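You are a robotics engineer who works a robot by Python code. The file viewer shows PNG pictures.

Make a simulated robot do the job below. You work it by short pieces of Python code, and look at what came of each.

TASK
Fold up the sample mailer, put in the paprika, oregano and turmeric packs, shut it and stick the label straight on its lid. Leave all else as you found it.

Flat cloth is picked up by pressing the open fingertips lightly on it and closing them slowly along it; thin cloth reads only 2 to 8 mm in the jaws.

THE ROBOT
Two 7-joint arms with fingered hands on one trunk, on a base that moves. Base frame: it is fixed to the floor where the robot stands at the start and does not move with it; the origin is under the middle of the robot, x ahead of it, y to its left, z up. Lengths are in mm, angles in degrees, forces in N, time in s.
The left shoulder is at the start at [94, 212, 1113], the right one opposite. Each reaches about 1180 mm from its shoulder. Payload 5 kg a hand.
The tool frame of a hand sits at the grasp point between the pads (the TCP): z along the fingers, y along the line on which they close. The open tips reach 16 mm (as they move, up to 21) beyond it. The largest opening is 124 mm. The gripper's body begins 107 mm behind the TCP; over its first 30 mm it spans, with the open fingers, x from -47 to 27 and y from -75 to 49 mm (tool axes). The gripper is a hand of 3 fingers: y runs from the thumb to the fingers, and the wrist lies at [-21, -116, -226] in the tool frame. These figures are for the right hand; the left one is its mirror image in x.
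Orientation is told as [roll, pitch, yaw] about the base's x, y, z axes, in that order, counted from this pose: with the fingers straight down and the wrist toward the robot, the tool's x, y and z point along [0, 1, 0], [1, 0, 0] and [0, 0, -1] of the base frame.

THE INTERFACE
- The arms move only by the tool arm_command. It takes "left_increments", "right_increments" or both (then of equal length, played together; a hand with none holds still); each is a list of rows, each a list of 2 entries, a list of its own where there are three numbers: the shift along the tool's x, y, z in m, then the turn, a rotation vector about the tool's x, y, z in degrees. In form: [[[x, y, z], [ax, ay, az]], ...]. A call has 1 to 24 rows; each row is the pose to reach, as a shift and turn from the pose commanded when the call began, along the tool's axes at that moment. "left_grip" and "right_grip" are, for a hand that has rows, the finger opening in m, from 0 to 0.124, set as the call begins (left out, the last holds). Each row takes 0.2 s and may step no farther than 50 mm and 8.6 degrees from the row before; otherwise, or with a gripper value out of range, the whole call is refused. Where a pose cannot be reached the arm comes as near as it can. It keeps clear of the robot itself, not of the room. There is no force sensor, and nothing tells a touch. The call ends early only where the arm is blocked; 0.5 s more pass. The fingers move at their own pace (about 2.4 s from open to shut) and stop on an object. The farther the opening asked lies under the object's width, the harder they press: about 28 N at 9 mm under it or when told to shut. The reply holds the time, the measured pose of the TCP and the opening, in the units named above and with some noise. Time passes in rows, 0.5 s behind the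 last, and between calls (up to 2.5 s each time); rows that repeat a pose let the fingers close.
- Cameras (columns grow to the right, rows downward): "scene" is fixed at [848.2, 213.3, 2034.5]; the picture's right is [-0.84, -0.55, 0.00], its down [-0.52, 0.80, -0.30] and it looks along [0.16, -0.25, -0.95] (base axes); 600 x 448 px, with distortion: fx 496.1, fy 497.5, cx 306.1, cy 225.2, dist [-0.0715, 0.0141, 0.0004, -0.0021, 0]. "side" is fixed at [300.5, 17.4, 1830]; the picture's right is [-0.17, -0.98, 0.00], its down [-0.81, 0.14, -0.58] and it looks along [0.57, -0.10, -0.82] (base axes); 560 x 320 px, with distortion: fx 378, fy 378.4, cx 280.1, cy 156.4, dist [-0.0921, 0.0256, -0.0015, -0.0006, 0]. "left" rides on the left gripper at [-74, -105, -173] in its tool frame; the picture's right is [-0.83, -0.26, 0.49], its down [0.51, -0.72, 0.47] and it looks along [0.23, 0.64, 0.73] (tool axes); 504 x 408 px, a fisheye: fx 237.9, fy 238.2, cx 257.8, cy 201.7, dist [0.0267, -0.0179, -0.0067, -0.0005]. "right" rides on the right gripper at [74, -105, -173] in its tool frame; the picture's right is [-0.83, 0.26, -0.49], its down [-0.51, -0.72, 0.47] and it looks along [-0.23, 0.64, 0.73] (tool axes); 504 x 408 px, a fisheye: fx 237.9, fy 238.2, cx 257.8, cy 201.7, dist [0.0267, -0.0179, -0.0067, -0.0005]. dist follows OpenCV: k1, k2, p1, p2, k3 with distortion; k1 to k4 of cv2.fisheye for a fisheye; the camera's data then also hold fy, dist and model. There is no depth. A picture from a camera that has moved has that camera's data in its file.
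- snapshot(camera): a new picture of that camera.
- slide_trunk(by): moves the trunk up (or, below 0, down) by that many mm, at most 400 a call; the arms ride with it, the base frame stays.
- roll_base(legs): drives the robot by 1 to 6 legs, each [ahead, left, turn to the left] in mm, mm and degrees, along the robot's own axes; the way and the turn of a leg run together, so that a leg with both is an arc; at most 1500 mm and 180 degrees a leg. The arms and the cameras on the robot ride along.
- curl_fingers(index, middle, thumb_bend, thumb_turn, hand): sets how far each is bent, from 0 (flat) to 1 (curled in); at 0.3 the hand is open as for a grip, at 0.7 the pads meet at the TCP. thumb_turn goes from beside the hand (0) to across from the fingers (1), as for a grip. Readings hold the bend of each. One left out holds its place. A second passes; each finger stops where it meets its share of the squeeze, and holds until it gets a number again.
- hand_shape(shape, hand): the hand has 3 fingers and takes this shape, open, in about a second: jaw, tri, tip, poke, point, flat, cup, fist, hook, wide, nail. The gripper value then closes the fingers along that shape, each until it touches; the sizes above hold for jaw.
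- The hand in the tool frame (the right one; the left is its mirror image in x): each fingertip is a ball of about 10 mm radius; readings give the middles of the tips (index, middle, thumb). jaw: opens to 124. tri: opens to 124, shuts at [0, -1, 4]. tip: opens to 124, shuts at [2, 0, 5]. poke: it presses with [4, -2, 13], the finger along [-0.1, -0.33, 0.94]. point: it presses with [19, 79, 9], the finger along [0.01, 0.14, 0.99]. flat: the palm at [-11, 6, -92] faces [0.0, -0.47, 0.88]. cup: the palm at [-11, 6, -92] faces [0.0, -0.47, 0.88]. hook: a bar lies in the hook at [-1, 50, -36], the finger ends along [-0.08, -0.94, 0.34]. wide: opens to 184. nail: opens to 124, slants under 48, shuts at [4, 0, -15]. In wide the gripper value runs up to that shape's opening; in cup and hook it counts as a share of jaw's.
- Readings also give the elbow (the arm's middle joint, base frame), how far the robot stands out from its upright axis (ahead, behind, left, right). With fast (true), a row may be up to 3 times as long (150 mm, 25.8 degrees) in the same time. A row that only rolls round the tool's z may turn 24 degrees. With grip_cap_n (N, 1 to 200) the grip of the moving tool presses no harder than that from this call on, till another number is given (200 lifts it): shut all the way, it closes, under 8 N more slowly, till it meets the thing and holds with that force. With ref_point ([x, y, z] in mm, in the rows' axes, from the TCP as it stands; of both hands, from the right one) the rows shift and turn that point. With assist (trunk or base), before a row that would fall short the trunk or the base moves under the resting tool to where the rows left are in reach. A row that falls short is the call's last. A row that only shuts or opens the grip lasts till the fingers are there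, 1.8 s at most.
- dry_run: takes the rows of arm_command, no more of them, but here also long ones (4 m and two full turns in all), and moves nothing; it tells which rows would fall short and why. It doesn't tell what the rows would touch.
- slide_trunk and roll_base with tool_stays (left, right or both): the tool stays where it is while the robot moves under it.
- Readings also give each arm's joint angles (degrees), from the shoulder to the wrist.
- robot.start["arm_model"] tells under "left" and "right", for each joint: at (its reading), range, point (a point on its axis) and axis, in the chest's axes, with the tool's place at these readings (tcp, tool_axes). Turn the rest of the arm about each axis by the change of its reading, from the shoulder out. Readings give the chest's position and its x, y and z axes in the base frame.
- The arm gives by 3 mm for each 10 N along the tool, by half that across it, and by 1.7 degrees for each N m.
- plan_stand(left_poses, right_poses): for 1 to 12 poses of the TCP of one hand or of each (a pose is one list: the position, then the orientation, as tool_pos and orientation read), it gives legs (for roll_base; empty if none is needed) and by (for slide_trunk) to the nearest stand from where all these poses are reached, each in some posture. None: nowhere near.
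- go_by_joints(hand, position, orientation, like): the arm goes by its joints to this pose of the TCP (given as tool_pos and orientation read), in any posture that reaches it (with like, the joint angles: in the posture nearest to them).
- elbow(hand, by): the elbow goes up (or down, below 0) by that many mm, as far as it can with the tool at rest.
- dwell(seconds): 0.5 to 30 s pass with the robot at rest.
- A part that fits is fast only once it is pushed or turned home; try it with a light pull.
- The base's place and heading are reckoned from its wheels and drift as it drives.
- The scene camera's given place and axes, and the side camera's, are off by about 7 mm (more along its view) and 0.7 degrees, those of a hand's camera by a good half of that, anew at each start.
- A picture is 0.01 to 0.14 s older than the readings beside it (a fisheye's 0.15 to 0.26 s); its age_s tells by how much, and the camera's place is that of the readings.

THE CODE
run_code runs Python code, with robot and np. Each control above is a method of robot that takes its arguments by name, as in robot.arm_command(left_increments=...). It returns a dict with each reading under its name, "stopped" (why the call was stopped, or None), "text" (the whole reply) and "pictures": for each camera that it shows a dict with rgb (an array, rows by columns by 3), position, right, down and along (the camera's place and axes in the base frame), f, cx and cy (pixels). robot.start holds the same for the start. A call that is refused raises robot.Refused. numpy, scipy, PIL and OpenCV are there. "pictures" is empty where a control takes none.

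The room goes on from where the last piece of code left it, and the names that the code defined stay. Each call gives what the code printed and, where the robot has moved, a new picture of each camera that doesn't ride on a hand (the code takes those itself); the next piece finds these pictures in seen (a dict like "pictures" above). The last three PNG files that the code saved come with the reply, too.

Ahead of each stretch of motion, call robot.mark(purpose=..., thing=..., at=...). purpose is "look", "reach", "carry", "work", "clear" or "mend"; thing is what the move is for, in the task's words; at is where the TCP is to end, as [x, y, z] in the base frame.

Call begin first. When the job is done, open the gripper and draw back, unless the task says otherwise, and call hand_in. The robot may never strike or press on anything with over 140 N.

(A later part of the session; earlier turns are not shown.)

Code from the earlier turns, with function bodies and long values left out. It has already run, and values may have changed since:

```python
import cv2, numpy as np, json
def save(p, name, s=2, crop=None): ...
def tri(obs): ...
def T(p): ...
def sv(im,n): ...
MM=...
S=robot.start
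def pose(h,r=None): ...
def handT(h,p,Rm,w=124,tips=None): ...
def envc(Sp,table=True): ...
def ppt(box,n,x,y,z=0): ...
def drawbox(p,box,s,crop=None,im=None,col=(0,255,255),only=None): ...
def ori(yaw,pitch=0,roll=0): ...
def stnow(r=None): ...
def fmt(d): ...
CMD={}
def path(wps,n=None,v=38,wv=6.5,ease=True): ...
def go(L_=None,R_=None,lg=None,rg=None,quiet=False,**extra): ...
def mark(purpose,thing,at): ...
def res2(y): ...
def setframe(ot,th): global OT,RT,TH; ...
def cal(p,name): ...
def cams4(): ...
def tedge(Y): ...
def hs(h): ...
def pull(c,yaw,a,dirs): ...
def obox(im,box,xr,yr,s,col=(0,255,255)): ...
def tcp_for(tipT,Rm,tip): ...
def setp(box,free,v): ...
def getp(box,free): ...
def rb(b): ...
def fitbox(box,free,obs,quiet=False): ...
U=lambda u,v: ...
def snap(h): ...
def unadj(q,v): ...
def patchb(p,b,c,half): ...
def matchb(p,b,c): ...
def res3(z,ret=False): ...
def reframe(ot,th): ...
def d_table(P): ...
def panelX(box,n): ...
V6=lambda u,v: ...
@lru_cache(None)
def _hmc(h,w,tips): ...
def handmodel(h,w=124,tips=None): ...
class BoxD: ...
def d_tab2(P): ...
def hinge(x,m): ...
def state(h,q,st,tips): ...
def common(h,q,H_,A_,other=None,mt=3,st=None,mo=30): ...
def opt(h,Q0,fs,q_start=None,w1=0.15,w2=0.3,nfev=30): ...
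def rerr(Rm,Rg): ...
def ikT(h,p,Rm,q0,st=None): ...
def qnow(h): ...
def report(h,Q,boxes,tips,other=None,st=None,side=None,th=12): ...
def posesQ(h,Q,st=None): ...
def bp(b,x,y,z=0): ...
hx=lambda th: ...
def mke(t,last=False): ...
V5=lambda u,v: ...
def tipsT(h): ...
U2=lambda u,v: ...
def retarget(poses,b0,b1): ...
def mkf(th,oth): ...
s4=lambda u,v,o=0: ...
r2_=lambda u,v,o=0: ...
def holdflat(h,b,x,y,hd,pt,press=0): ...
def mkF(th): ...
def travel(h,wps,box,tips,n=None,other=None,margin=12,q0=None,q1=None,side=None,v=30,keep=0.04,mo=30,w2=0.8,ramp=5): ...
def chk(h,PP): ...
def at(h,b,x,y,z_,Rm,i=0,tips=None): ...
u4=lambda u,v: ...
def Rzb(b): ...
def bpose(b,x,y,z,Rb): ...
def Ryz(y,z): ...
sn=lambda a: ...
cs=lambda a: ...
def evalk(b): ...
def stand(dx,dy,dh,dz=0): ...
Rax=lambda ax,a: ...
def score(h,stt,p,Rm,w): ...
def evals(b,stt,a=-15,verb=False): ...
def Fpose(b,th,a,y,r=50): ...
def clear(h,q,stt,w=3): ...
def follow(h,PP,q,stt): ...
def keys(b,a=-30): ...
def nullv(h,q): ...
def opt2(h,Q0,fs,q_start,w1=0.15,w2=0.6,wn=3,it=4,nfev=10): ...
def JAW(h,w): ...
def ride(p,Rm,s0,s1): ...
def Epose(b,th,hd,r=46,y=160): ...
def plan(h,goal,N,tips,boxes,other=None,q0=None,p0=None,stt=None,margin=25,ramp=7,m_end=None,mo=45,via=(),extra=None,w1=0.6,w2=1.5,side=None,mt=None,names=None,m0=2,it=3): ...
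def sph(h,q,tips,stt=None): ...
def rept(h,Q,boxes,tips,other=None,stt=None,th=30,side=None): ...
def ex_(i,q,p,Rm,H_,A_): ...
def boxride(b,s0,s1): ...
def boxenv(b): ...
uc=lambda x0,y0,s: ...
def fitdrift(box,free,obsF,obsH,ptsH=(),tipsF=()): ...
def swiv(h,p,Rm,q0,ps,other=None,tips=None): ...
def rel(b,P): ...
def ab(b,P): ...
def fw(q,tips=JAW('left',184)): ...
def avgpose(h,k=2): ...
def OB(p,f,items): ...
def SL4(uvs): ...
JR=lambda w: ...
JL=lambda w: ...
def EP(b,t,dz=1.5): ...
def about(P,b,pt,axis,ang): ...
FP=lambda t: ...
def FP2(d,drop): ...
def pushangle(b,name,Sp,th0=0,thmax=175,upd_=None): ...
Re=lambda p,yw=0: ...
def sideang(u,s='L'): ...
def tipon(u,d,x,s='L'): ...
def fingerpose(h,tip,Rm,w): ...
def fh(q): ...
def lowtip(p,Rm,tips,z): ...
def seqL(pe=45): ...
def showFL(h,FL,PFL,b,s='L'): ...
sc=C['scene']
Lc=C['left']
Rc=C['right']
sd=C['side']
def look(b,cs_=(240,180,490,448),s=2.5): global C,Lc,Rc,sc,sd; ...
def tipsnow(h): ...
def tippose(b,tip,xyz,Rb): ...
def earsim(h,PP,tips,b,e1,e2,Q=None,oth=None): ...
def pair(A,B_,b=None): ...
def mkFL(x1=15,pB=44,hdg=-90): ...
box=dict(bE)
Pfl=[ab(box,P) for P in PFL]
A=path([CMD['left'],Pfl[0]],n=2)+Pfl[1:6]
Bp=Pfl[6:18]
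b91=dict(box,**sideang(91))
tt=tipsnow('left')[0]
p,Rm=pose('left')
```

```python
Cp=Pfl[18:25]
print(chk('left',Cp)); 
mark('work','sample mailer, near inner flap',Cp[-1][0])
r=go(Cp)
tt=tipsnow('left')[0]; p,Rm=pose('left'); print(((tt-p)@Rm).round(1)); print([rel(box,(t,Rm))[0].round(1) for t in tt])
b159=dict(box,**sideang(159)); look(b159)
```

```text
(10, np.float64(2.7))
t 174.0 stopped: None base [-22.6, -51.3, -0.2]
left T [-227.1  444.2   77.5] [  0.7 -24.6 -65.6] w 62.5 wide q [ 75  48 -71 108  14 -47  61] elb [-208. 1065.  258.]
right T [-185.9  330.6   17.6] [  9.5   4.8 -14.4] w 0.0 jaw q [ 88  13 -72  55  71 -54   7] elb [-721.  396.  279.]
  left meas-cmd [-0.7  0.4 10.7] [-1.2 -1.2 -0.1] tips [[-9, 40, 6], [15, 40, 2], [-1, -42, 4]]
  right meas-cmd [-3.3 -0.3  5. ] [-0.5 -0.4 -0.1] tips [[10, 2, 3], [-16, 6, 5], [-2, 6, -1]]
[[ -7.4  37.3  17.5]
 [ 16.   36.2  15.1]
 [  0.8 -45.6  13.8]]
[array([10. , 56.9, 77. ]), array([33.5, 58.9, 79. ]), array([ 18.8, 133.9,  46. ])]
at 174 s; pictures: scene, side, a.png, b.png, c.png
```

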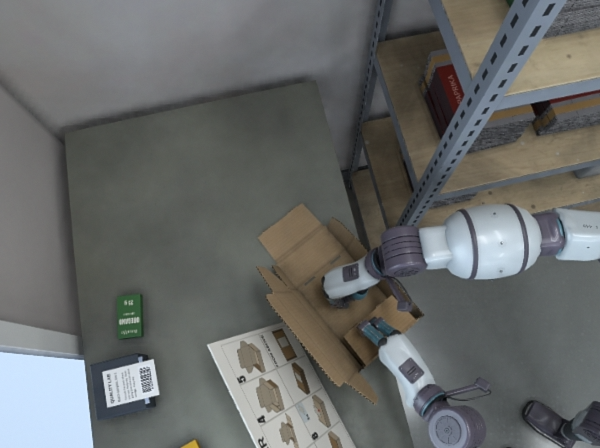

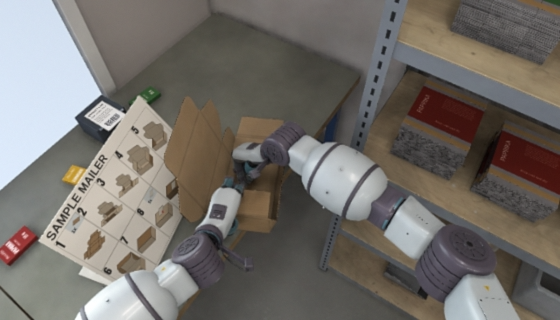

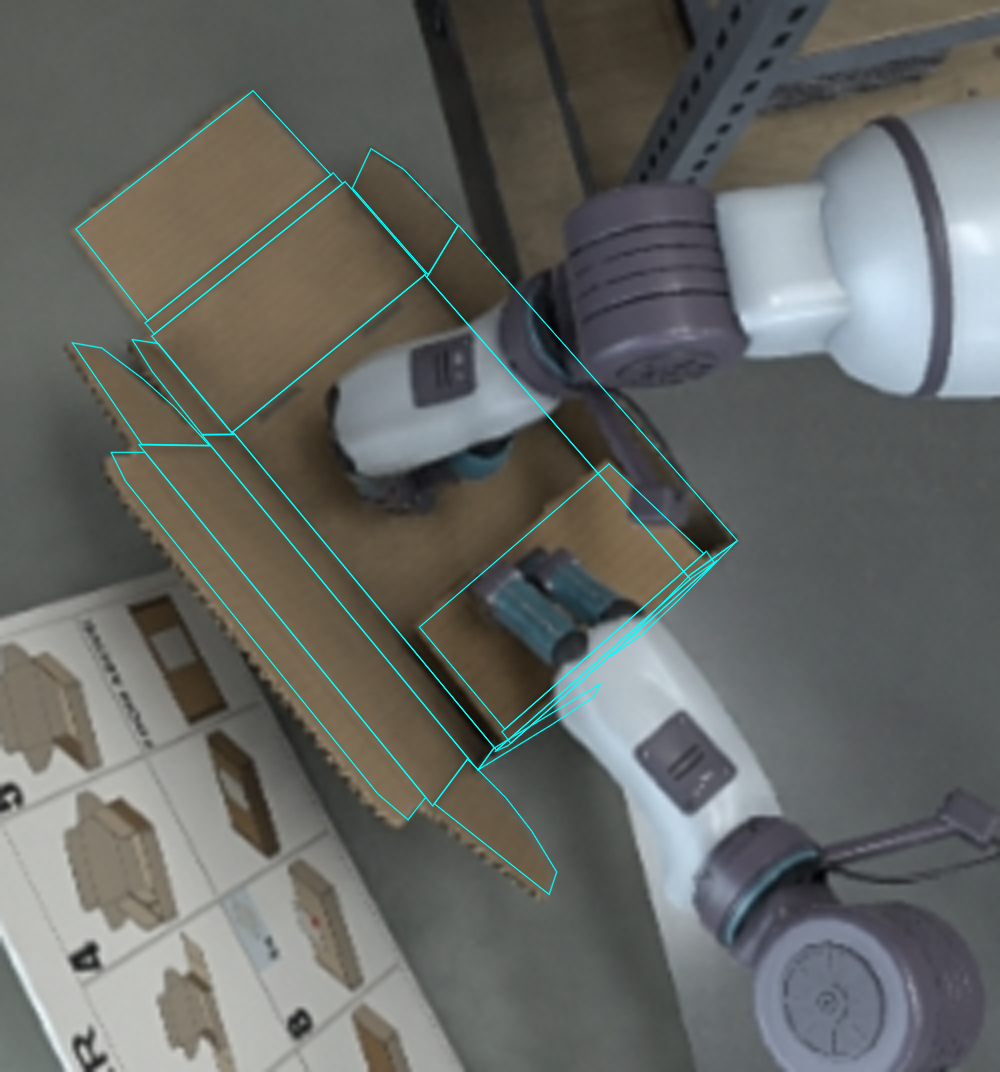

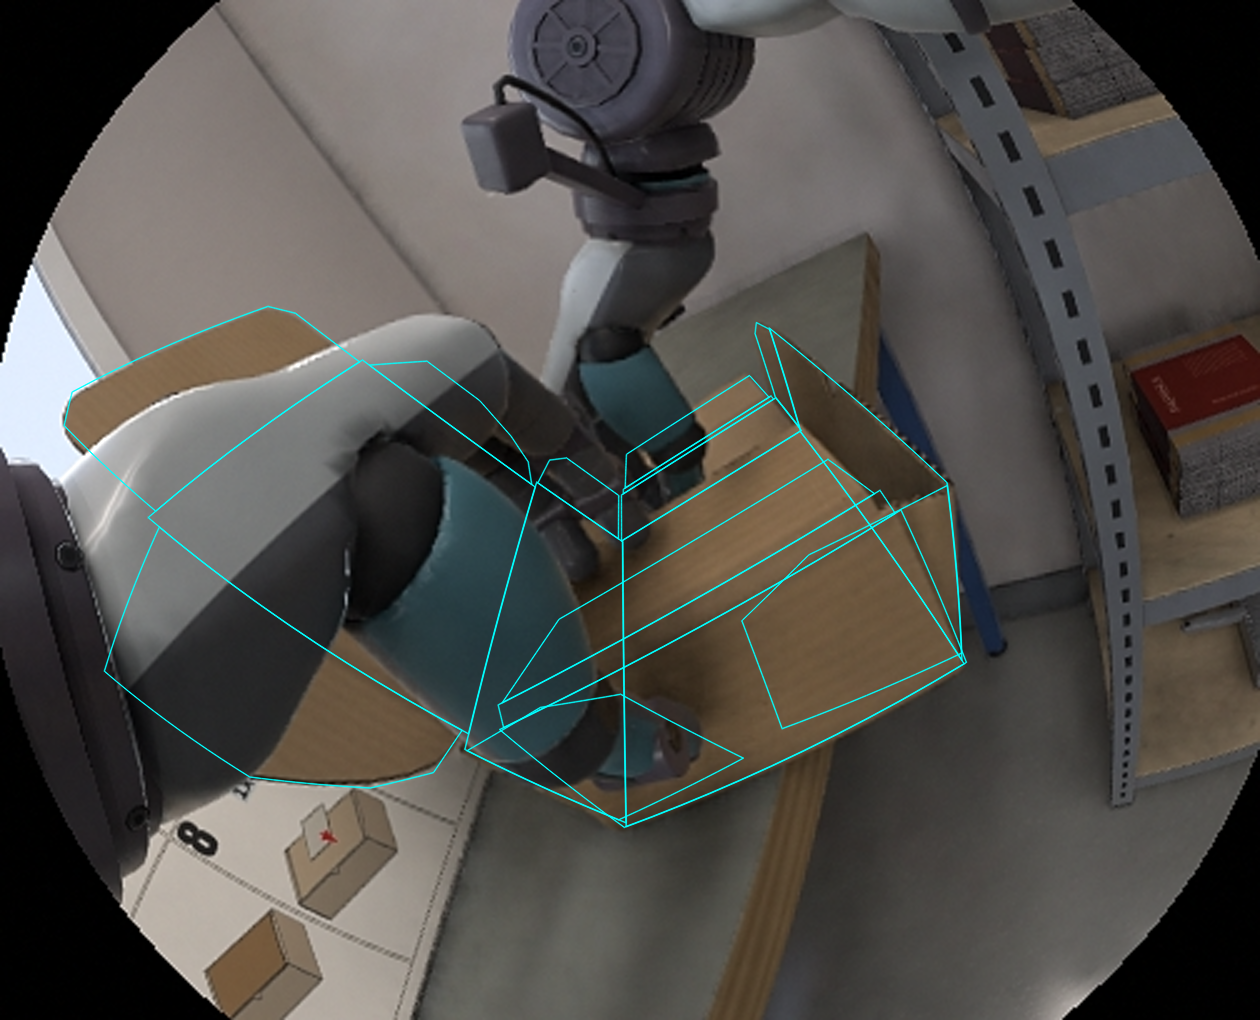

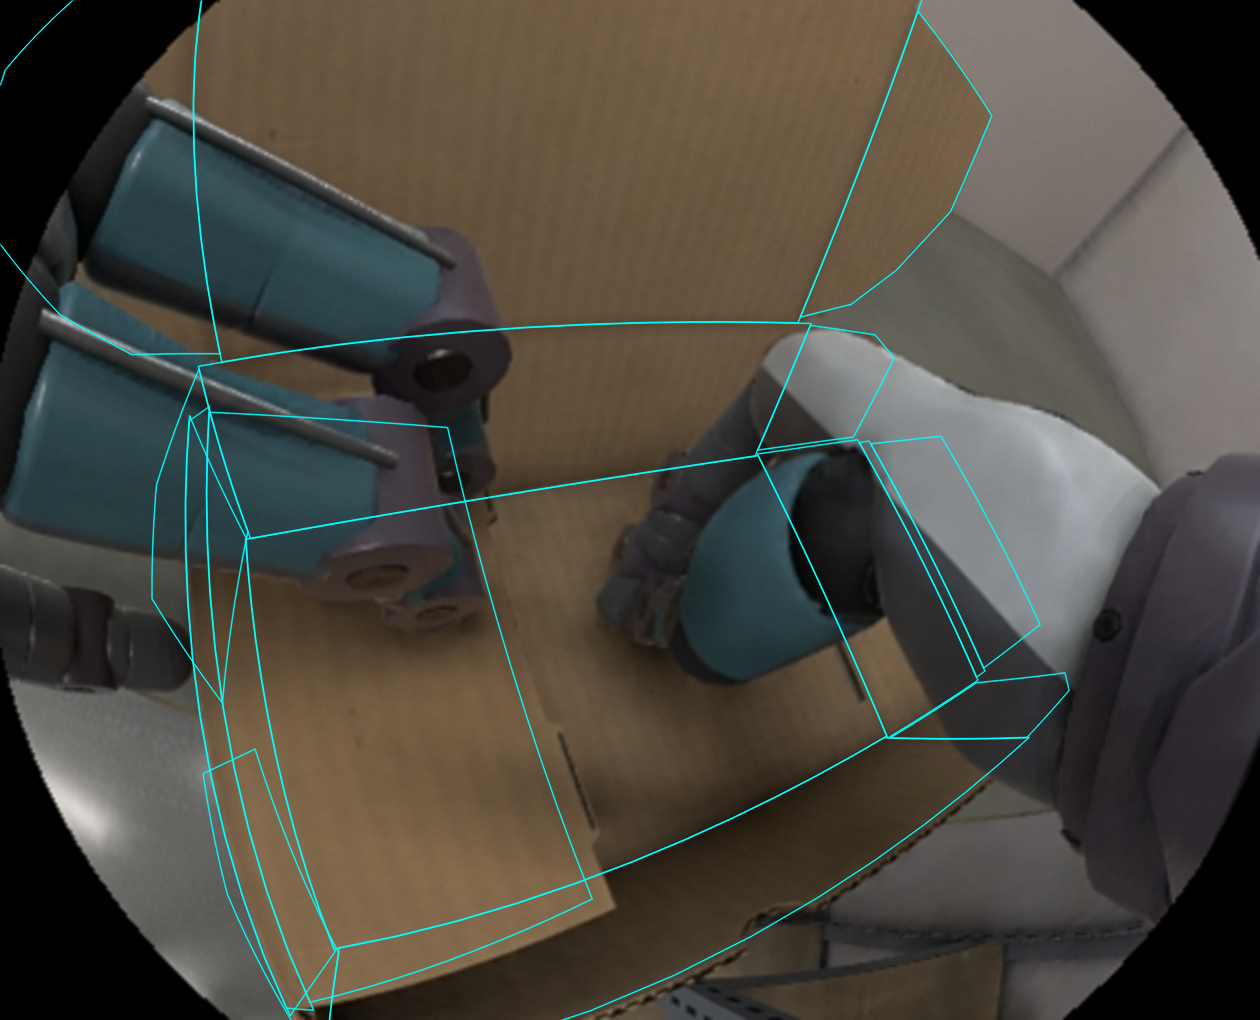

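```python
save(Lc,'a.png',6,(240,110,420,350)); save(Rc,'b.png',4,(40,140,300,408)); save(sc,'c.png',9,(330,270,440,390))
print(S['text'])
```

```text
clock: 174.0
left_tool_pos: [766.8, 58.3, 929.5]
left_orientation: [0.7, -24.6, -17.5]
left_grip_width: 62.5
left_shape: wide
left_bend: [0.5, 0.51, 0.5, 1.0]
left_fingertips: [[-8.9, 40.4, 5.6], [15.4, 39.7, 2.2], [-0.9, -41.9, 4.5]]
left_joint angles: [74.6, 47.9, -71.3, 108.5, 14.1, -47.1, 61.2]
left_elbow: [317.9, 487.4, 1110.1]
right_tool_pos: [878.8, 13.0, 869.6]
right_orientation: [9.5, 4.8, 33.7]
right_grip_width: 0.0
right_shape: jaw
right_bend: [0.72, 0.71, 0.72, 1.0]
right_fingertips: [[9.9, 2.2, 2.6], [-16.3, 5.5, 4.6], [-1.8, 5.7, -1.2]]
right_joint angles: [88.2, 13.1, -72.3, 55.4, 70.7, -54.3, 7.2]
right_elbow: [472.5, -341.9, 1131.1]
left joints allow a turn about the tool's z of: [40.0, -100.0]
trunk travel left (down, up): [-492.0, 72.0]
robot x, y, heading: [-22.6, -51.3, -0.2]
stands out: [976.0, 260.0, 633.0, 380.0]
chest position: [8.4, -54.5, 1311.8]
chest axes: [[0.9363, -0.0027, -0.3511], [0.0029, 1.0, 0.0001], [0.3511, -0.0011, 0.9364]]
at 174 s; pictures: a.png, b.png, c.png
```

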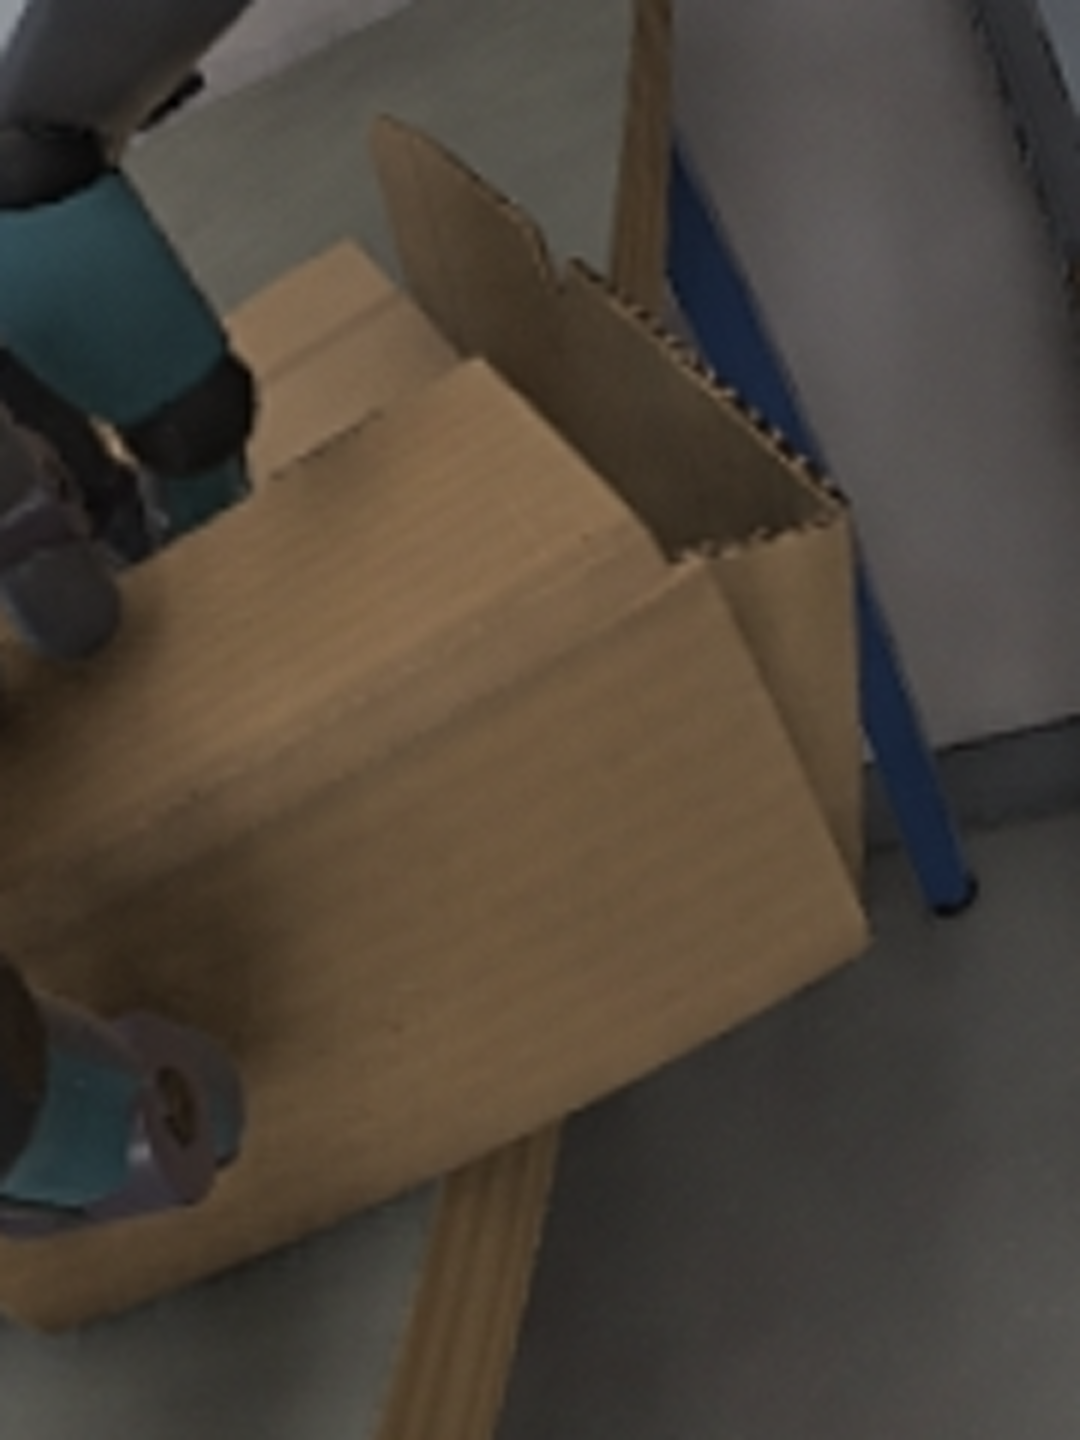

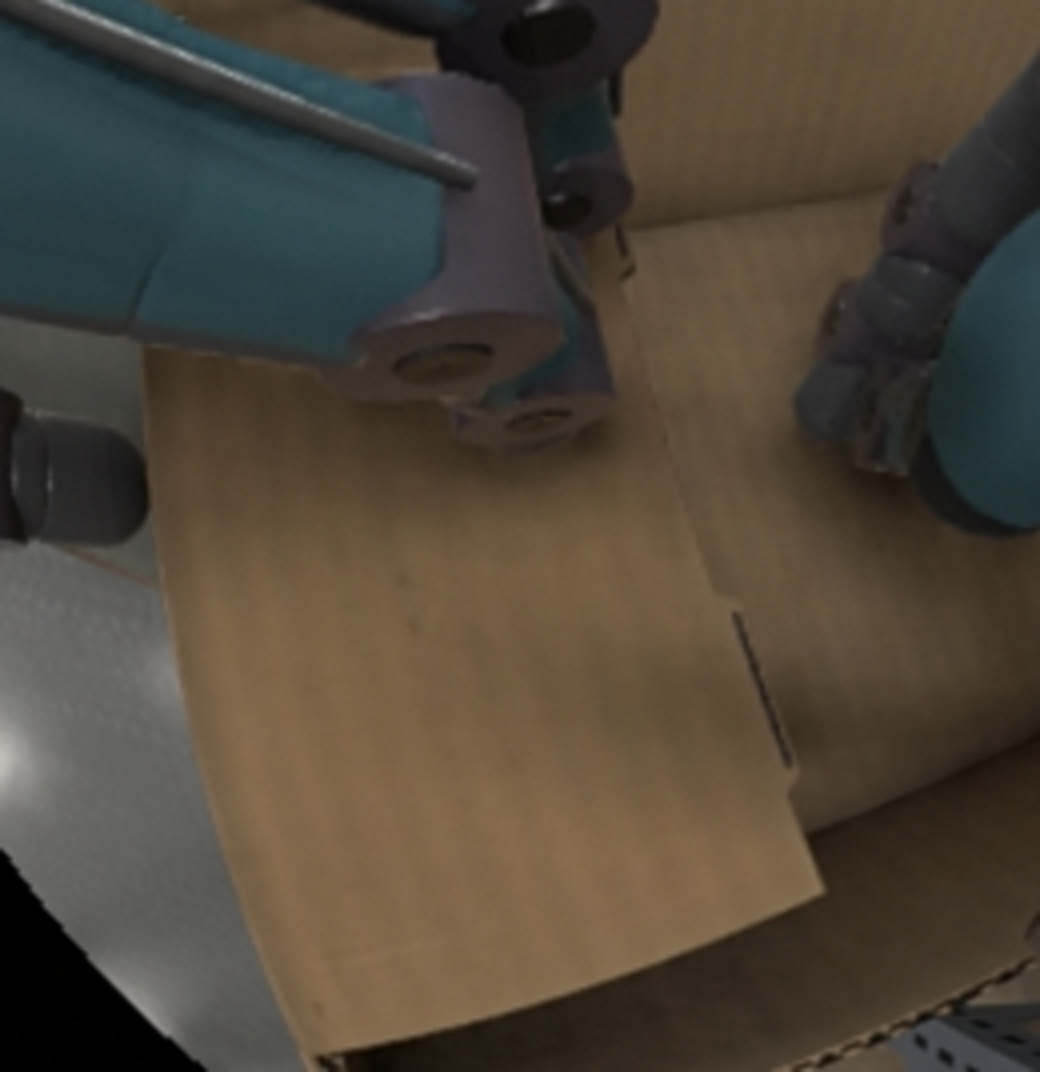

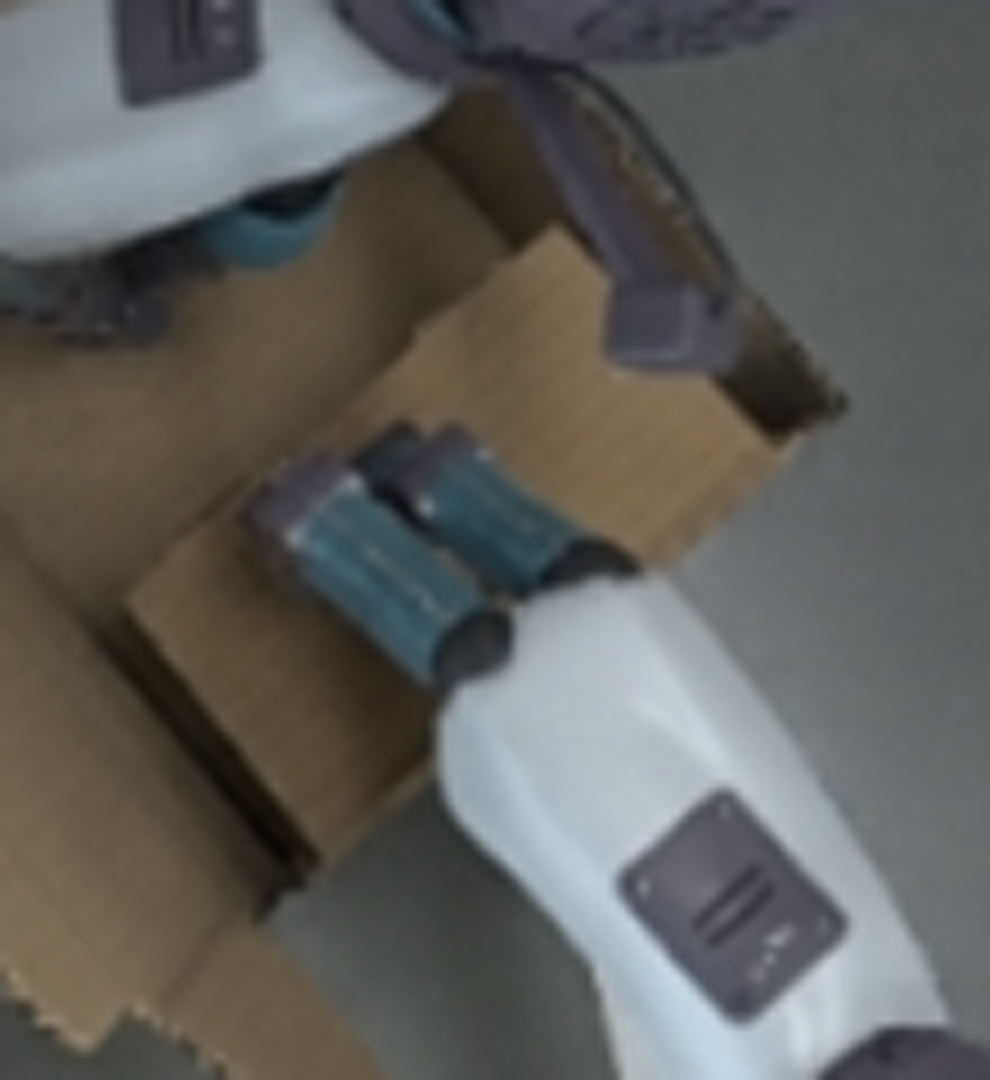

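```python
fl=uc(240,110,6); fr=uc(40,140,4); fs=uc(330,270,9)
obs=OB(Lc,fl,[('IL',(-71,280),(478,358)),('SL',(-77,197),(705,558)),('SL',(-77,120),(868,940)),('SL',(77,120),(45,1330)),('F',(-154,118),(845,505))])+\
    OB(Rc,fr,[('IL',(-71,280),(825,890))])+OB(sc,fs,[('IL',(-71,280),(555,225)),('IL',(71,280),(125,600)),('F',(-154,118),(845,405)),('SL',(-77,197),(805,435))])
bJ=fitbox(dict(b159),['c','yaw','SL','TL','IL','F'] if False else ['SL','TL','IL','F'],obs)
for n,q in [('IL',(-71,280)),('IL',(-73,206)),('SL',(-77,197))]: print(n,rel(box,(ppt(bJ,n,*q),np.eye(3)))[0].round(1))
# direct triangulation
print(rel(box,(T(tri([(Lc,fl(478,358)),(Rc,fr(825,890)),(sc,fs(555,225))])[0] if isinstance(tri([(Lc,fl(478,358)),(Rc,fr(825,890))]),tuple) else tri([(Lc,fl(478,358)),(Rc,fr(825,890)),(sc,fs(555,225))])),np.eye(3)))[0])
sv(drawbox(Lc,bJ,6,(240,110,420,350)),'a.png'); sv(drawbox(Rc,bJ,2.5),'b.png'); sv(drawbox(sc,bJ,9,(330,270,440,390)),'c.png')
```

```text
{'c': (-201.7, 347.8), 'yaw': 24.9, 'B': 74.0, 'lid': 1.0, 'F': 76.0, 'dL': 8.5, 'eBL': 81.0, 'eFL': 87.0, 'z': 1.5, 'SL': 92.8, 'TL': 19.5, 'IL': 73.0} res [[3.2, -0.3], [1.4, -0.8], [1.6, -2.0], [1.9, -1.0], [-0.7, -2.0], [0.1, -0.1], [1.4, -0.9], [1.0, -1.1], [0.7, -0.4], [-1.1, 0.8]]
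IL [-71.   39.1  79.9]
IL [-73.  112.8  86.7]
SL [-77.  116.2  78.4]
[-68.49215085  39.14842961  81.53435153]
at 174 s; pictures: a.png, b.png, c.png
```

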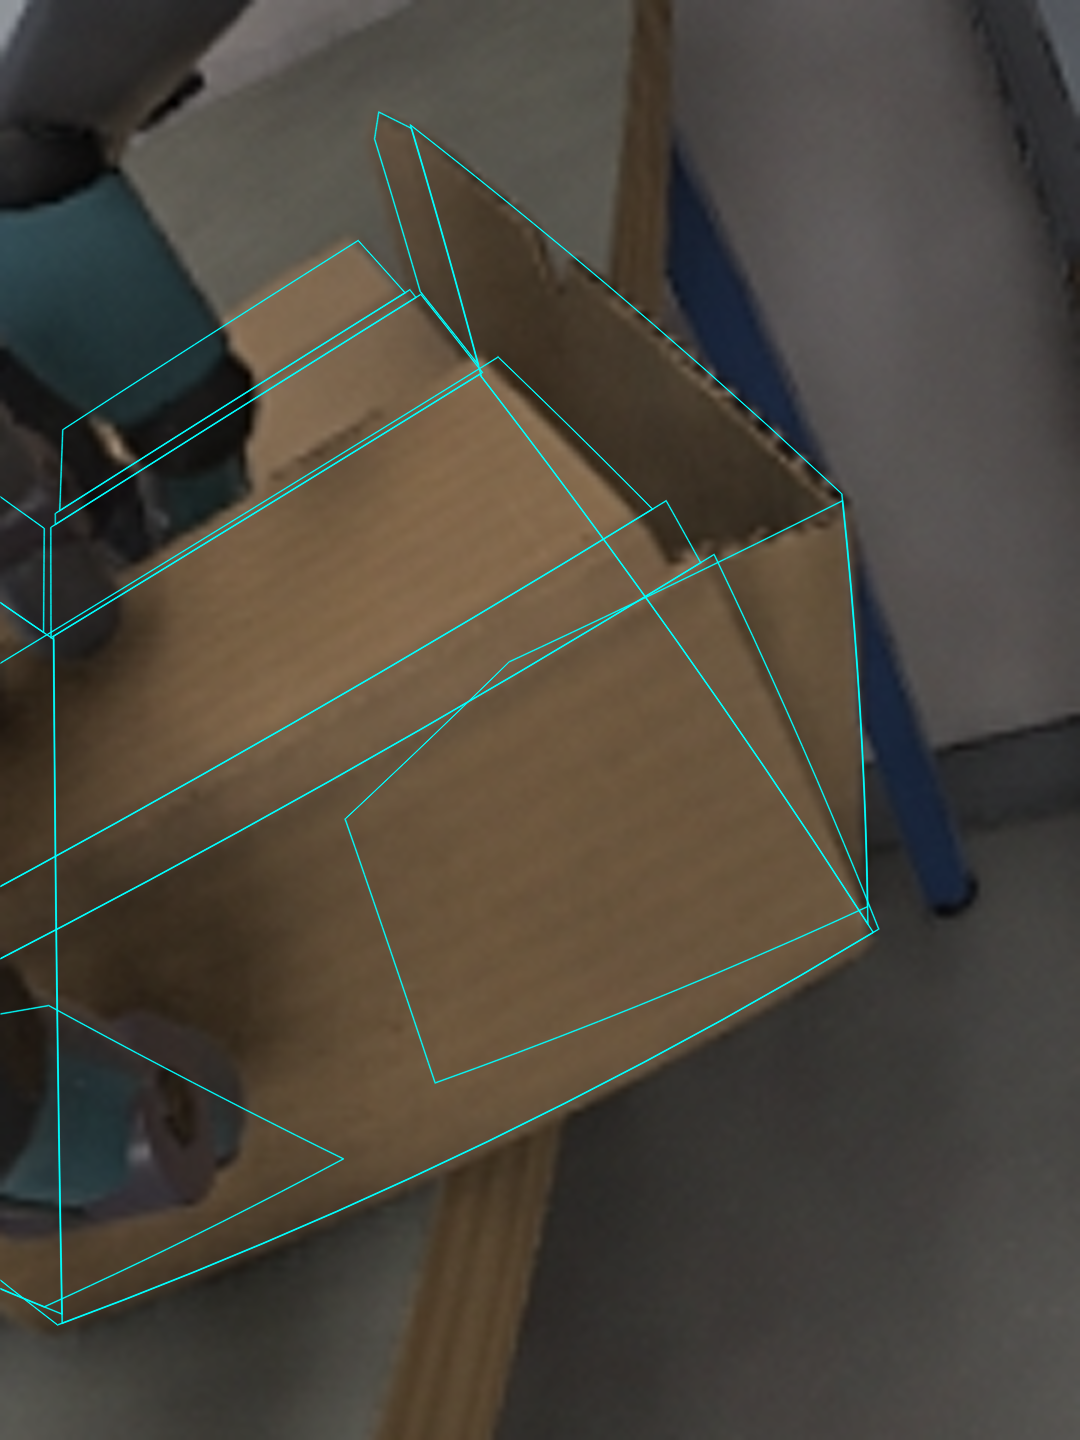

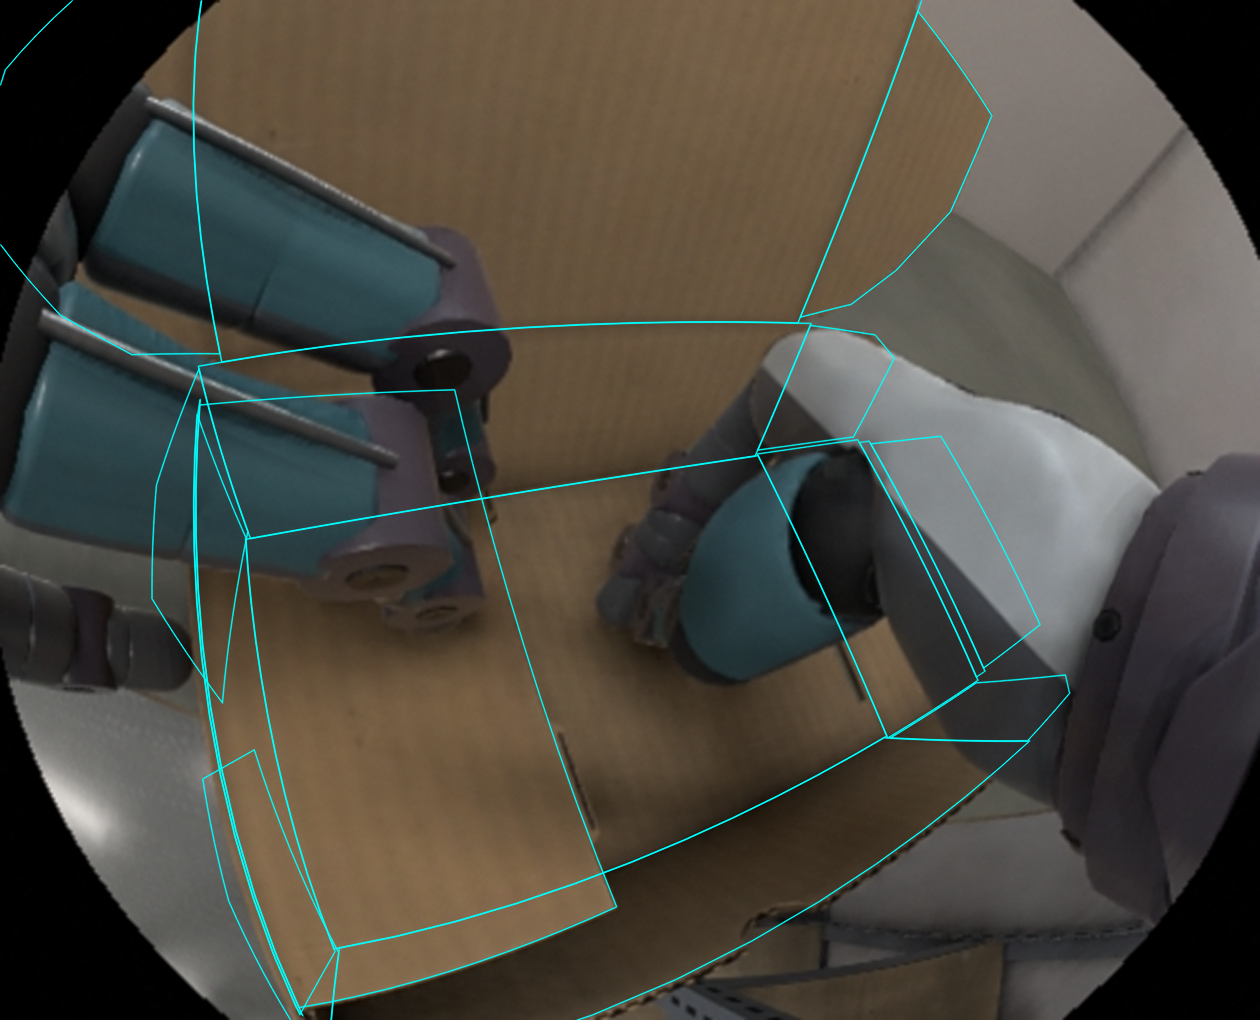

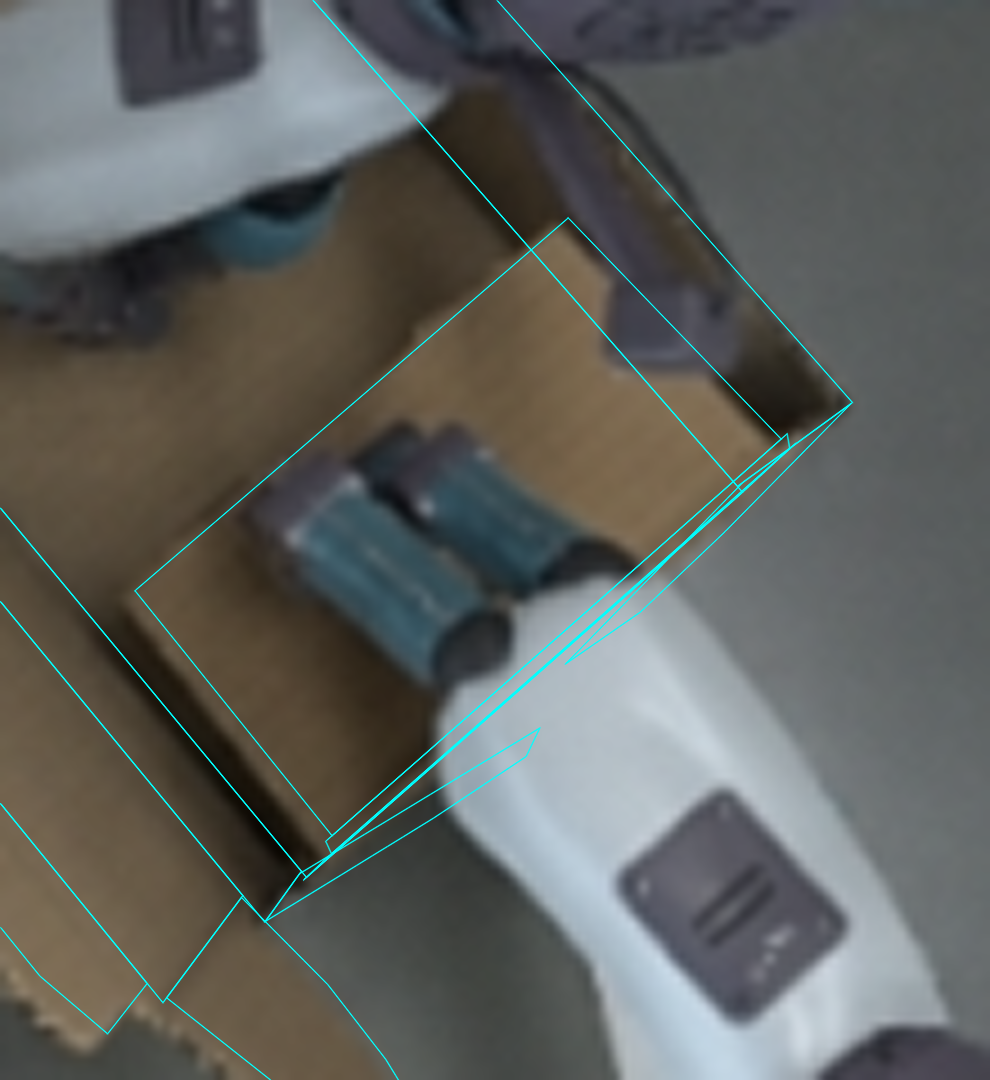

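```python
st=stnow()
bJ.update(SL=92.5,TL=48,IL=44,eFL=97,eBL=97)
for n,q in [('IL',(-71,280)),('IL',(-73,206))]: print(n,rel(box,(ppt(bJ,n,*q),np.eye(3)))[0].round(1))
print('left',rel(box,pose('left'))[0].round(1)); pr,Rr_=rel(box,pose('right')); print('right',pr.round(1),Rr_.round(2))
print(handmodel('left',184,JAW('left',184)).round())
```

```text
IL [-71.   35.9  78.3]
IL [-73.  109.7  84.2]
left [17.5 98.1 77.5]
right [  7.1 -22.2  17.6] [[ 0.63  0.77  0.04]
 [ 0.76 -0.63  0.18]
 [ 0.16 -0.08 -0.98]]
[[  21. -116. -226.   66.]
 [  21.  -83. -182.   40.]
 [  14.  -56. -155.   36.]
 [   9.  -20. -130.   35.]
 [   5.   15. -110.   32.]
 [   4.   35.  -98.   27.]
 [ -78. -111. -184.   22.]
 [ -42.  -98. -186.   14.]
 [ -13.   58.  -80.   14.]
 [ -12.   75.  -73.   14.]
 [ -11.   89.  -66.   14.]
 [ -11.   93.  -50.   12.]
 [ -10.   97.  -34.   11.]
 [  -9.  101.  -19.   10.]
 [  18.   59.  -80.   14.]
 [  17.   75.  -73.   14.]
 [  17.   89.  -66.   14.]
 [  17.   94.  -50.   12.]
 [  16.   98.  -34.   11.]
 [  16.  102.  -19.   10.]
 [  -2.  -36. -107.   20.]
 [  -2.  -52.  -93.   21.]
 [  -1.  -69.  -79.   18.]
 [  -1.  -85.  -65.   13.]
 [  -1.  -91.  -50.   12.]
 [  -0.  -96.  -36.   13.]
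 [  -0. -103.  -19.   10.]
 [  38.  -68. -168.   18.]]
at 174 s; pictures: none, as the robot has not moved
```

```python
oL=sph('left',qnow('left'),JAW('left',62)); JR0=np.array(S['right_fingertips'])
for hd in(-39,-55,-70):
  for pit,rol in((0,0),(0,-12),(-10,-12),(0,-22),(-10,-22)):
    for x in(-45,):
        P=bpose(box,x,55,99,ori(hd,pit,rol)); Q,e=follow('right',path([pose('right'),P],n=8),qnow('right'),st)
        s_=sph('right',Q[-1],JR0); bd=BoxD(bJ,['F','eFL','lid','B']); D=bd.d(s_)
        print(hd,pit,rol,x,Q[-1].round(),round(e,1),pair(s_,oL),D.min(1).round(),fmt(envc(s_)))
```

```text
-39 0 0 -45 [ 90.  27. -76.  88.  55. -60.  28.] 0.3 (-5, 10, [-9, 41, 133], 10, [6, 58, 139]) [ 36.  41. 103. 106.] shelf:69 board:204 wall:516 table:85
-39 0 -12 -45 [ 87.  28. -71.  84.  67. -57.  22.] 0.2 (2, 10, [-14, 36, 135], 10, [6, 58, 139]) [ 36.  42. 108. 111.] shelf:71 board:207 wall:518 table:82
-39 -10 -12 -45 [ 90.  24. -72.  77.  73. -66.  18.] 0.2 (3, 10, [-9, 33, 128], 10, [6, 58, 139]) [ 35.  41. 101. 103.] shelf:78 board:199 wall:525 table:81
-39 0 -22 -45 [ 84.  28. -66.  81.  77. -55.  17.] 0.3 (8, 10, [-18, 31, 135], 10, [6, 58, 139]) [ 36.  42. 112. 114.] shelf:66 board:210 wall:513 table:80
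-39 -10 -22 -45 [ 87.  24. -67.  73.  82. -65.  12.] 0.3 (8, 10, [-12, 29, 129], 10, [6, 58, 139]) [ 36.  42. 104. 106.] shelf:62 board:202 wall:508 table:79
-55 0 0 -45 [ 90.  26. -77.  90.  45. -68.  48.] 0.0 (6, 10, [-14, 32, 133], 10, [6, 58, 139]) [ 32.  44. 108. 111.] shelf:73 board:206 wall:520 table:86
-55 0 -12 -45 [ 87.  28. -72.  90.  52. -60.  46.] 0.2 (13, 10, [-20, 27, 135], 10, [6, 58, 139]) [ 32.  44. 114. 117.] shelf:71 board:212 wall:518 table:83
-55 -10 -12 -45 [ 90.  25. -73.  82.  63. -67.  39.] 0.3 (14, 11, [-23, 36, 118], 11, [7, 58, 122]) [ 32.  44. 108. 110.] shelf:76 board:204 wall:523 table:82
-55 0 -22 -45 [ 83.  30. -68.  88.  60. -54.  43.] 0.3 (18, 11, [-29, 36, 123], 10, [6, 58, 139]) [ 33.  45. 119. 122.] shelf:73 board:215 wall:520 table:80
-55 -10 -22 -45 [ 87.  27. -69.  80.  71. -62.  35.] 0.3 (17, 11, [-26, 34, 119], 11, [7, 58, 122]) [ 32.  44. 113. 114.] shelf:73 board:207 wall:520 table:80
-70 0 0 -45 [ 91.  23. -78.  91.  39. -77.  65.] 0.0 (16, 10, [-21, 25, 133], 10, [6, 58, 139]) [ 30.  46. 115. 117.] shelf:80 board:211 wall:527 table:87
-70 0 -12 -45 [ 86.  27. -73.  92.  42. -68.  66.] 0.0 (20, 12, [-33, 45, 110], 11, [7, 58, 122]) [ 29.  47. 122. 122.] shelf:75 board:215 wall:522 table:84
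-70 -10 -12 -45 [ 89.  25. -73.  86.  55. -71.  59.] 0.0 (20, 12, [-32, 44, 108], 12, [8, 59, 106]) [ 29.  46. 117. 118.] shelf:76 board:210 wall:523 table:83
-70 0 -22 -45 [ 82.  30. -69.  93.  45. -60.  66.] 0.0 (22, 12, [-35, 45, 111], 11, [7, 58, 122]) [ 30.  47. 124. 123.] shelf:76 board:216 wall:523 table:81
-70 -10 -22 -45 [ 86.  28. -69.  86.  59. -63.  57.] 0.3 (22, 12, [-33, 44, 109], 11, [7, 58, 122]) [ 30.  47. 122. 123.] shelf:74 board:215 wall:521 table:80
at 174 s; pictures: none, as the robot has not moved
```

```python
print(MM['right']['rng'].T, MM['left']['rng'].T)
Pho=bpose(box,-44,55,98.5,ori(-68,0,-20))
pr,Rr_=rel(box,CMD['right'])
Rho=path([CMD['right'],bpose(box,0,-16,62,ori(-46,0,-12)),bpose(box,-22,12,108,ori(-58,0,-17)),bpose(box,-42,48,112,ori(-67,0,-20)),Pho],n=9)
Qho,e=follow('right',Rho,qnow('right'),st); print(e,chk('right',Rho)); rept('right',Qho,bJ,JR0,oL)
oR2=sph('right',Qho[-1],JR0)
for pit in(5,12,20):
  for yw in (0,10):
    Pc=bpose(box,1.5,97,35,Re(pit,yw)); Q,e=follow('left',path([pose('left'),bpose(box,0,200,80,Re(35,0)),Pc],n=20),qnow('left'),st)
    s_=sph('left',Q[-1],JAW('left',170)); print(pit,yw,Q[-1].round(),round(e,1),pair(s_,oR2),fmt(envc(s_)))
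```

```text
[[ -66.  -23. -147.    2. -164. -115. -172.]
 [ 170.  147.  147.  144.  164.  115.  172.]] [[ -66.  -23. -147.    2. -164. -115. -172.]
 [ 170.  147.  147.  144.  164.  115.  172.]]
0.013363207528745067 (23, np.float64(4.7))
0 [8, -22, 30] [88, 14, -72, 58, 70, -54, 11] table:13 oth:34 | base:10#19
1 [4, -19, 49] [88, 17, -72, 63, 67, -53, 17] table:31 oth:42 | base:29#19
2 [-2, -15, 67] [88, 19, -72, 68, 64, -53, 24] oth:41 | 
3 [-9, -7, 87] [88, 22, -71, 73, 61, -54, 32] oth:37 | IL:28#13
4 [-17, 5, 104] [88, 24, -70, 78, 58, -56, 40] oth:31 | IL:26#13
5 [-26, 18, 109] [87, 26, -70, 83, 55, -57, 48] oth:23 | IL:24#13
6 [-36, 34, 111] [86, 28, -70, 88, 51, -59, 55] oth:18 | IL:16#19
7 [-42, 47, 112] [85, 29, -69, 91, 48, -60, 61] oth:19 | IL:13#19
8 [-44, 55, 99] [83, 29, -70, 92, 46, -61, 63] oth:20 | IL:-1#19
5 0 [ 39.  21. -46.  98. -56. -67. 170.] 0.1 (73, 26, [-94, 111, 36], 19, [-55, 45, 89]) shelf:251 board:78 wall:606 table:9
5 10 [ 40.  16. -47.  94. -59. -77. 170.] 0.1 (63, 26, [-95, 94, 36], 19, [-55, 45, 89]) shelf:239 board:85 wall:616 table:10
12 0 [ 41.  23. -48. 100. -47. -71. 162.] 0.0 (72, 26, [-94, 111, 38], 19, [-55, 45, 89]) shelf:251 board:78 wall:605 table:12
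12 10 [ 43.  18. -49.  97. -50. -81. 163.] 0.0 (61, 26, [-95, 94, 38], 19, [-55, 45, 89]) shelf:239 board:86 wall:615 table:12
20 0 [ 43.  23. -48. 103. -38. -75. 153.] 0.0 (71, 26, [-94, 110, 40], 19, [-55, 45, 89]) shelf:251 board:79 wall:604 table:15
20 10 [ 44.  18. -48.  99. -43. -85. 155.] 0.0 (60, 26, [-95, 93, 40], 19, [-55, 45, 89]) shelf:239 board:87 wall:614 table:15
at 174 s; pictures: none, as the robot has not moved
```

```python
print(handmodel('right',0,JR0).round()[8:27])
bU=dict(box,F=90,B=90,eFL=90,eBL=90)
def flapang(be): 
    t=min(be*0.55,90); return dict(SL=90,TL=t,IL=be-t)
def onflap(b,be,d,x,Rb,h='right',tips=None,gap=0):
    """pose whose hand just touches the flap near distance d from its root"""
    bb=dict(b,**flapang(be)); Rm,t=panelX(bb,'IL'); n=-Rm[:,2]; p=Rm@np.array([x,206+d,0])+t; Rw=Rzb(b)@Rb
    m=handmodel(h,0,tips); c=m[[13,19,26],:3].mean(0); P=p+n*12-Rw@c
    H=handT(h,P,Rw,tips=tips)[[12,13,18,19,25,26]]; dd=((H[:,:3]-p)@n-H[:,3]).min()-1.5
    return P+n*(gap-dd),Rw
Pc=bpose(box,1.5,97,35,Re(20,0)); QL,e=follow('left',path([pose('left'),bpose(box,0,200,80,Re(35,0)),Pc],n=20),qnow('left'),st); oLc=sph('left',QL[-1],JAW('left',156))
DR=[];BB=[]
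for be,d,x,hd,pit,rol in[(100,53,-38,-68,-2,-19),(112,52,-30,-68,-7,-17),(124,52,-24,-68,-13,-14),(136,52,-18,-68,-19,-11),(148,52,-13,-68,-25,-9),(160,52,-9,-68,-31,-7),(170,52,-6,-68,-36,-5),(180,52,-4,-68,-40,-4)]:
    DR.append(onflap(bU,be,d,x,ori(hd,pit,rol),tips=JR0)); BB.append(dict(bU,**flapang(be)))
Q,e=follow('right',DR,Qho[-1],st); print(e); rept('right',Q,BB,JR0,oLc,th=25)
```

```text
[[  13.   40.  -69.   14.]
 [  13.   38.  -50.   14.]
 [  12.   37.  -34.   14.]
 [  11.   25.  -21.   12.]
 [  11.   13.   -9.   11.]
 [  10.    2.    3.   10.]
 [ -18.   41.  -69.   14.]
 [ -17.   39.  -50.   14.]
 [ -17.   38.  -34.   14.]
 [ -17.   27.  -20.   12.]
 [ -17.   16.   -8.   11.]
 [ -16.    6.    5.   10.]
 [   2.  -29. -105.   20.]
 [   1.  -27.  -83.   21.]
 [   0.  -25.  -62.   18.]
 [  -0.  -23.  -41.   13.]
 [  -1.  -14.  -28.   12.]
 [  -1.   -5.  -16.   13.]
 [  -2.    6.   -1.   10.]]
0.04517636638972669
0 [-38, 62, 94] [84, 28, -70, 92, 47, -62, 63] oth:60 | F:17#19 IL:1#19
1 [-30, 63, 81] [85, 26, -71, 87, 52, -65, 59] oth:57 | F:24#19 IL:1#19
2 [-24, 65, 68] [87, 22, -73, 81, 57, -69, 54] oth:54 | IL:1#19
3 [-17, 69, 57] [89, 19, -74, 75, 61, -73, 50] table:39 oth:54 | IL:1#13
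4 [-12, 74, 48] [90, 15, -74, 69, 65, -77, 47] table:29 oth:54 | IL:1#13
5 [-8, 81, 40] [91, 11, -75, 62, 69, -81, 43] table:22 oth:54 | base:19#19 tuck:11#6 eFL:24#13 eBL:23#13 TL:21#23 IL:1#13
6 [-5, 88, 35] [91, 8, -76, 56, 71, -85, 41] table:17 oth:54 | base:14#19 lid:9#6 tuck:-7#6 eFL:17#13 eBL:16#13 SL:18#13 TL:16#23 IL:1#13 dL:18#6
7 [-3, 96, 31] [92, 6, -76, 52, 73, -88, 39] table:14 oth:54 | base:11#19 B:24#5 lid:-1#6 tuck:-18#6 eFL:11#13 eBL:8#13 SL:10#13 TL:10#23 IL:1#13 dL:12#6
at 174 s; pictures: none, as the robot has not moved
```

```python
for hd in(-20,-35,-50):
  for lx in(22,30):
    for ly in(0,-8):
        Rb=Rax('x',lx)@Rax('y',ly)@ori(hd); P=onflap(bU,180,50,-5,Rb,tips=JR0)
        Q,e=follow('right',path([Pho,P],n=10),Qho[-1],st); print(hd,lx,ly,end=' '); rept('right',Q[-1:],dict(bU,**flapang(180)),JR0,oLc,th=32)
```

```text
-20 22 0 0 [-8, 91, 32] [86, 18, -72, 65, 89, -63, -8] table:11 oth:42 | base:9#19 F:27#22 B:29#9 lid:24#5 eFL:8#13 eBL:9#13 SL:10#13 TL:15#23 IL:1#13
-20 22 -8 0 [-9, 91, 31] [83, 21, -70, 69, 91, -56, -9] table:11 oth:39 | base:8#19 F:18#22 eFL:8#13 eBL:9#13 SL:10#13 TL:15#23 IL:1#13
-20 30 0 0 [-8, 91, 32] [86, 15, -69, 58, 95, -69, -12] table:10 oth:43 | base:7#19 F:27#22 B:29#8 lid:24#5 eFL:8#13 eBL:9#13 SL:10#13 TL:21#23 IL:1#13
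-20 30 -8 0 [-9, 91, 32] [82, 18, -67, 63, 97, -62, -11] table:9 oth:42 | base:7#19 F:17#22 eFL:8#13 eBL:9#13 SL:10#13 TL:20#23 IL:1#13
-35 22 0 0 [-7, 92, 32] [87, 19, -74, 71, 78, -63, 14] table:12 oth:44 | base:9#19 B:30#8 lid:28#8 eFL:8#13 eBL:8#13 SL:10#13 TL:8#23 IL:1#13
-35 22 -8 0 [-7, 93, 32] [84, 22, -72, 75, 79, -56, 15] table:11 oth:39 | base:9#19 F:23#22 eFL:8#13 eBL:8#13 SL:10#13 TL:8#23 IL:1#13
-35 30 0 0 [-7, 92, 33] [86, 16, -71, 64, 85, -67, 9] table:10 oth:46 | base:8#19 F:32#22 B:28#8 lid:28#8 eFL:8#13 eBL:8#13 SL:10#13 TL:14#23 IL:1#13
-35 30 -8 0 [-7, 93, 32] [83, 20, -69, 69, 86, -61, 11] table:10 oth:42 | base:7#19 F:22#22 eFL:8#13 eBL:8#13 SL:10#13 TL:13#23 IL:1#13
-50 22 0 0 [-6, 94, 32] [87, 19, -75, 74, 68, -67, 34] table:13 oth:49 | base:10#19 B:32#8 lid:31#8 eFL:9#13 eBL:8#13 SL:10#13 TL:2#23 IL:1#13
-50 22 -8 0 [-6, 95, 32] [84, 22, -73, 78, 67, -60, 37] table:11 oth:42 | base:9#19 F:29#22 eFL:7#23 eBL:8#13 SL:9#23 TL:1#23 IL:0#23
-50 30 0 0 [-6, 94, 33] [87, 16, -73, 68, 75, -70, 29] table:12 oth:51 | base:9#19 B:31#8 lid:31#8 eFL:9#13 eBL:8#13 SL:10#13 TL:8#23 IL:1#13
-50 30 -8 0 [-6, 95, 33] [84, 20, -70, 72, 75, -64, 32] table:10 oth:45 | base:8#19 F:29#22 eFL:9#13 eBL:8#13 SL:10#13 TL:6#23 IL:1#13
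at 174 s; pictures: none, as the robot has not moved
```

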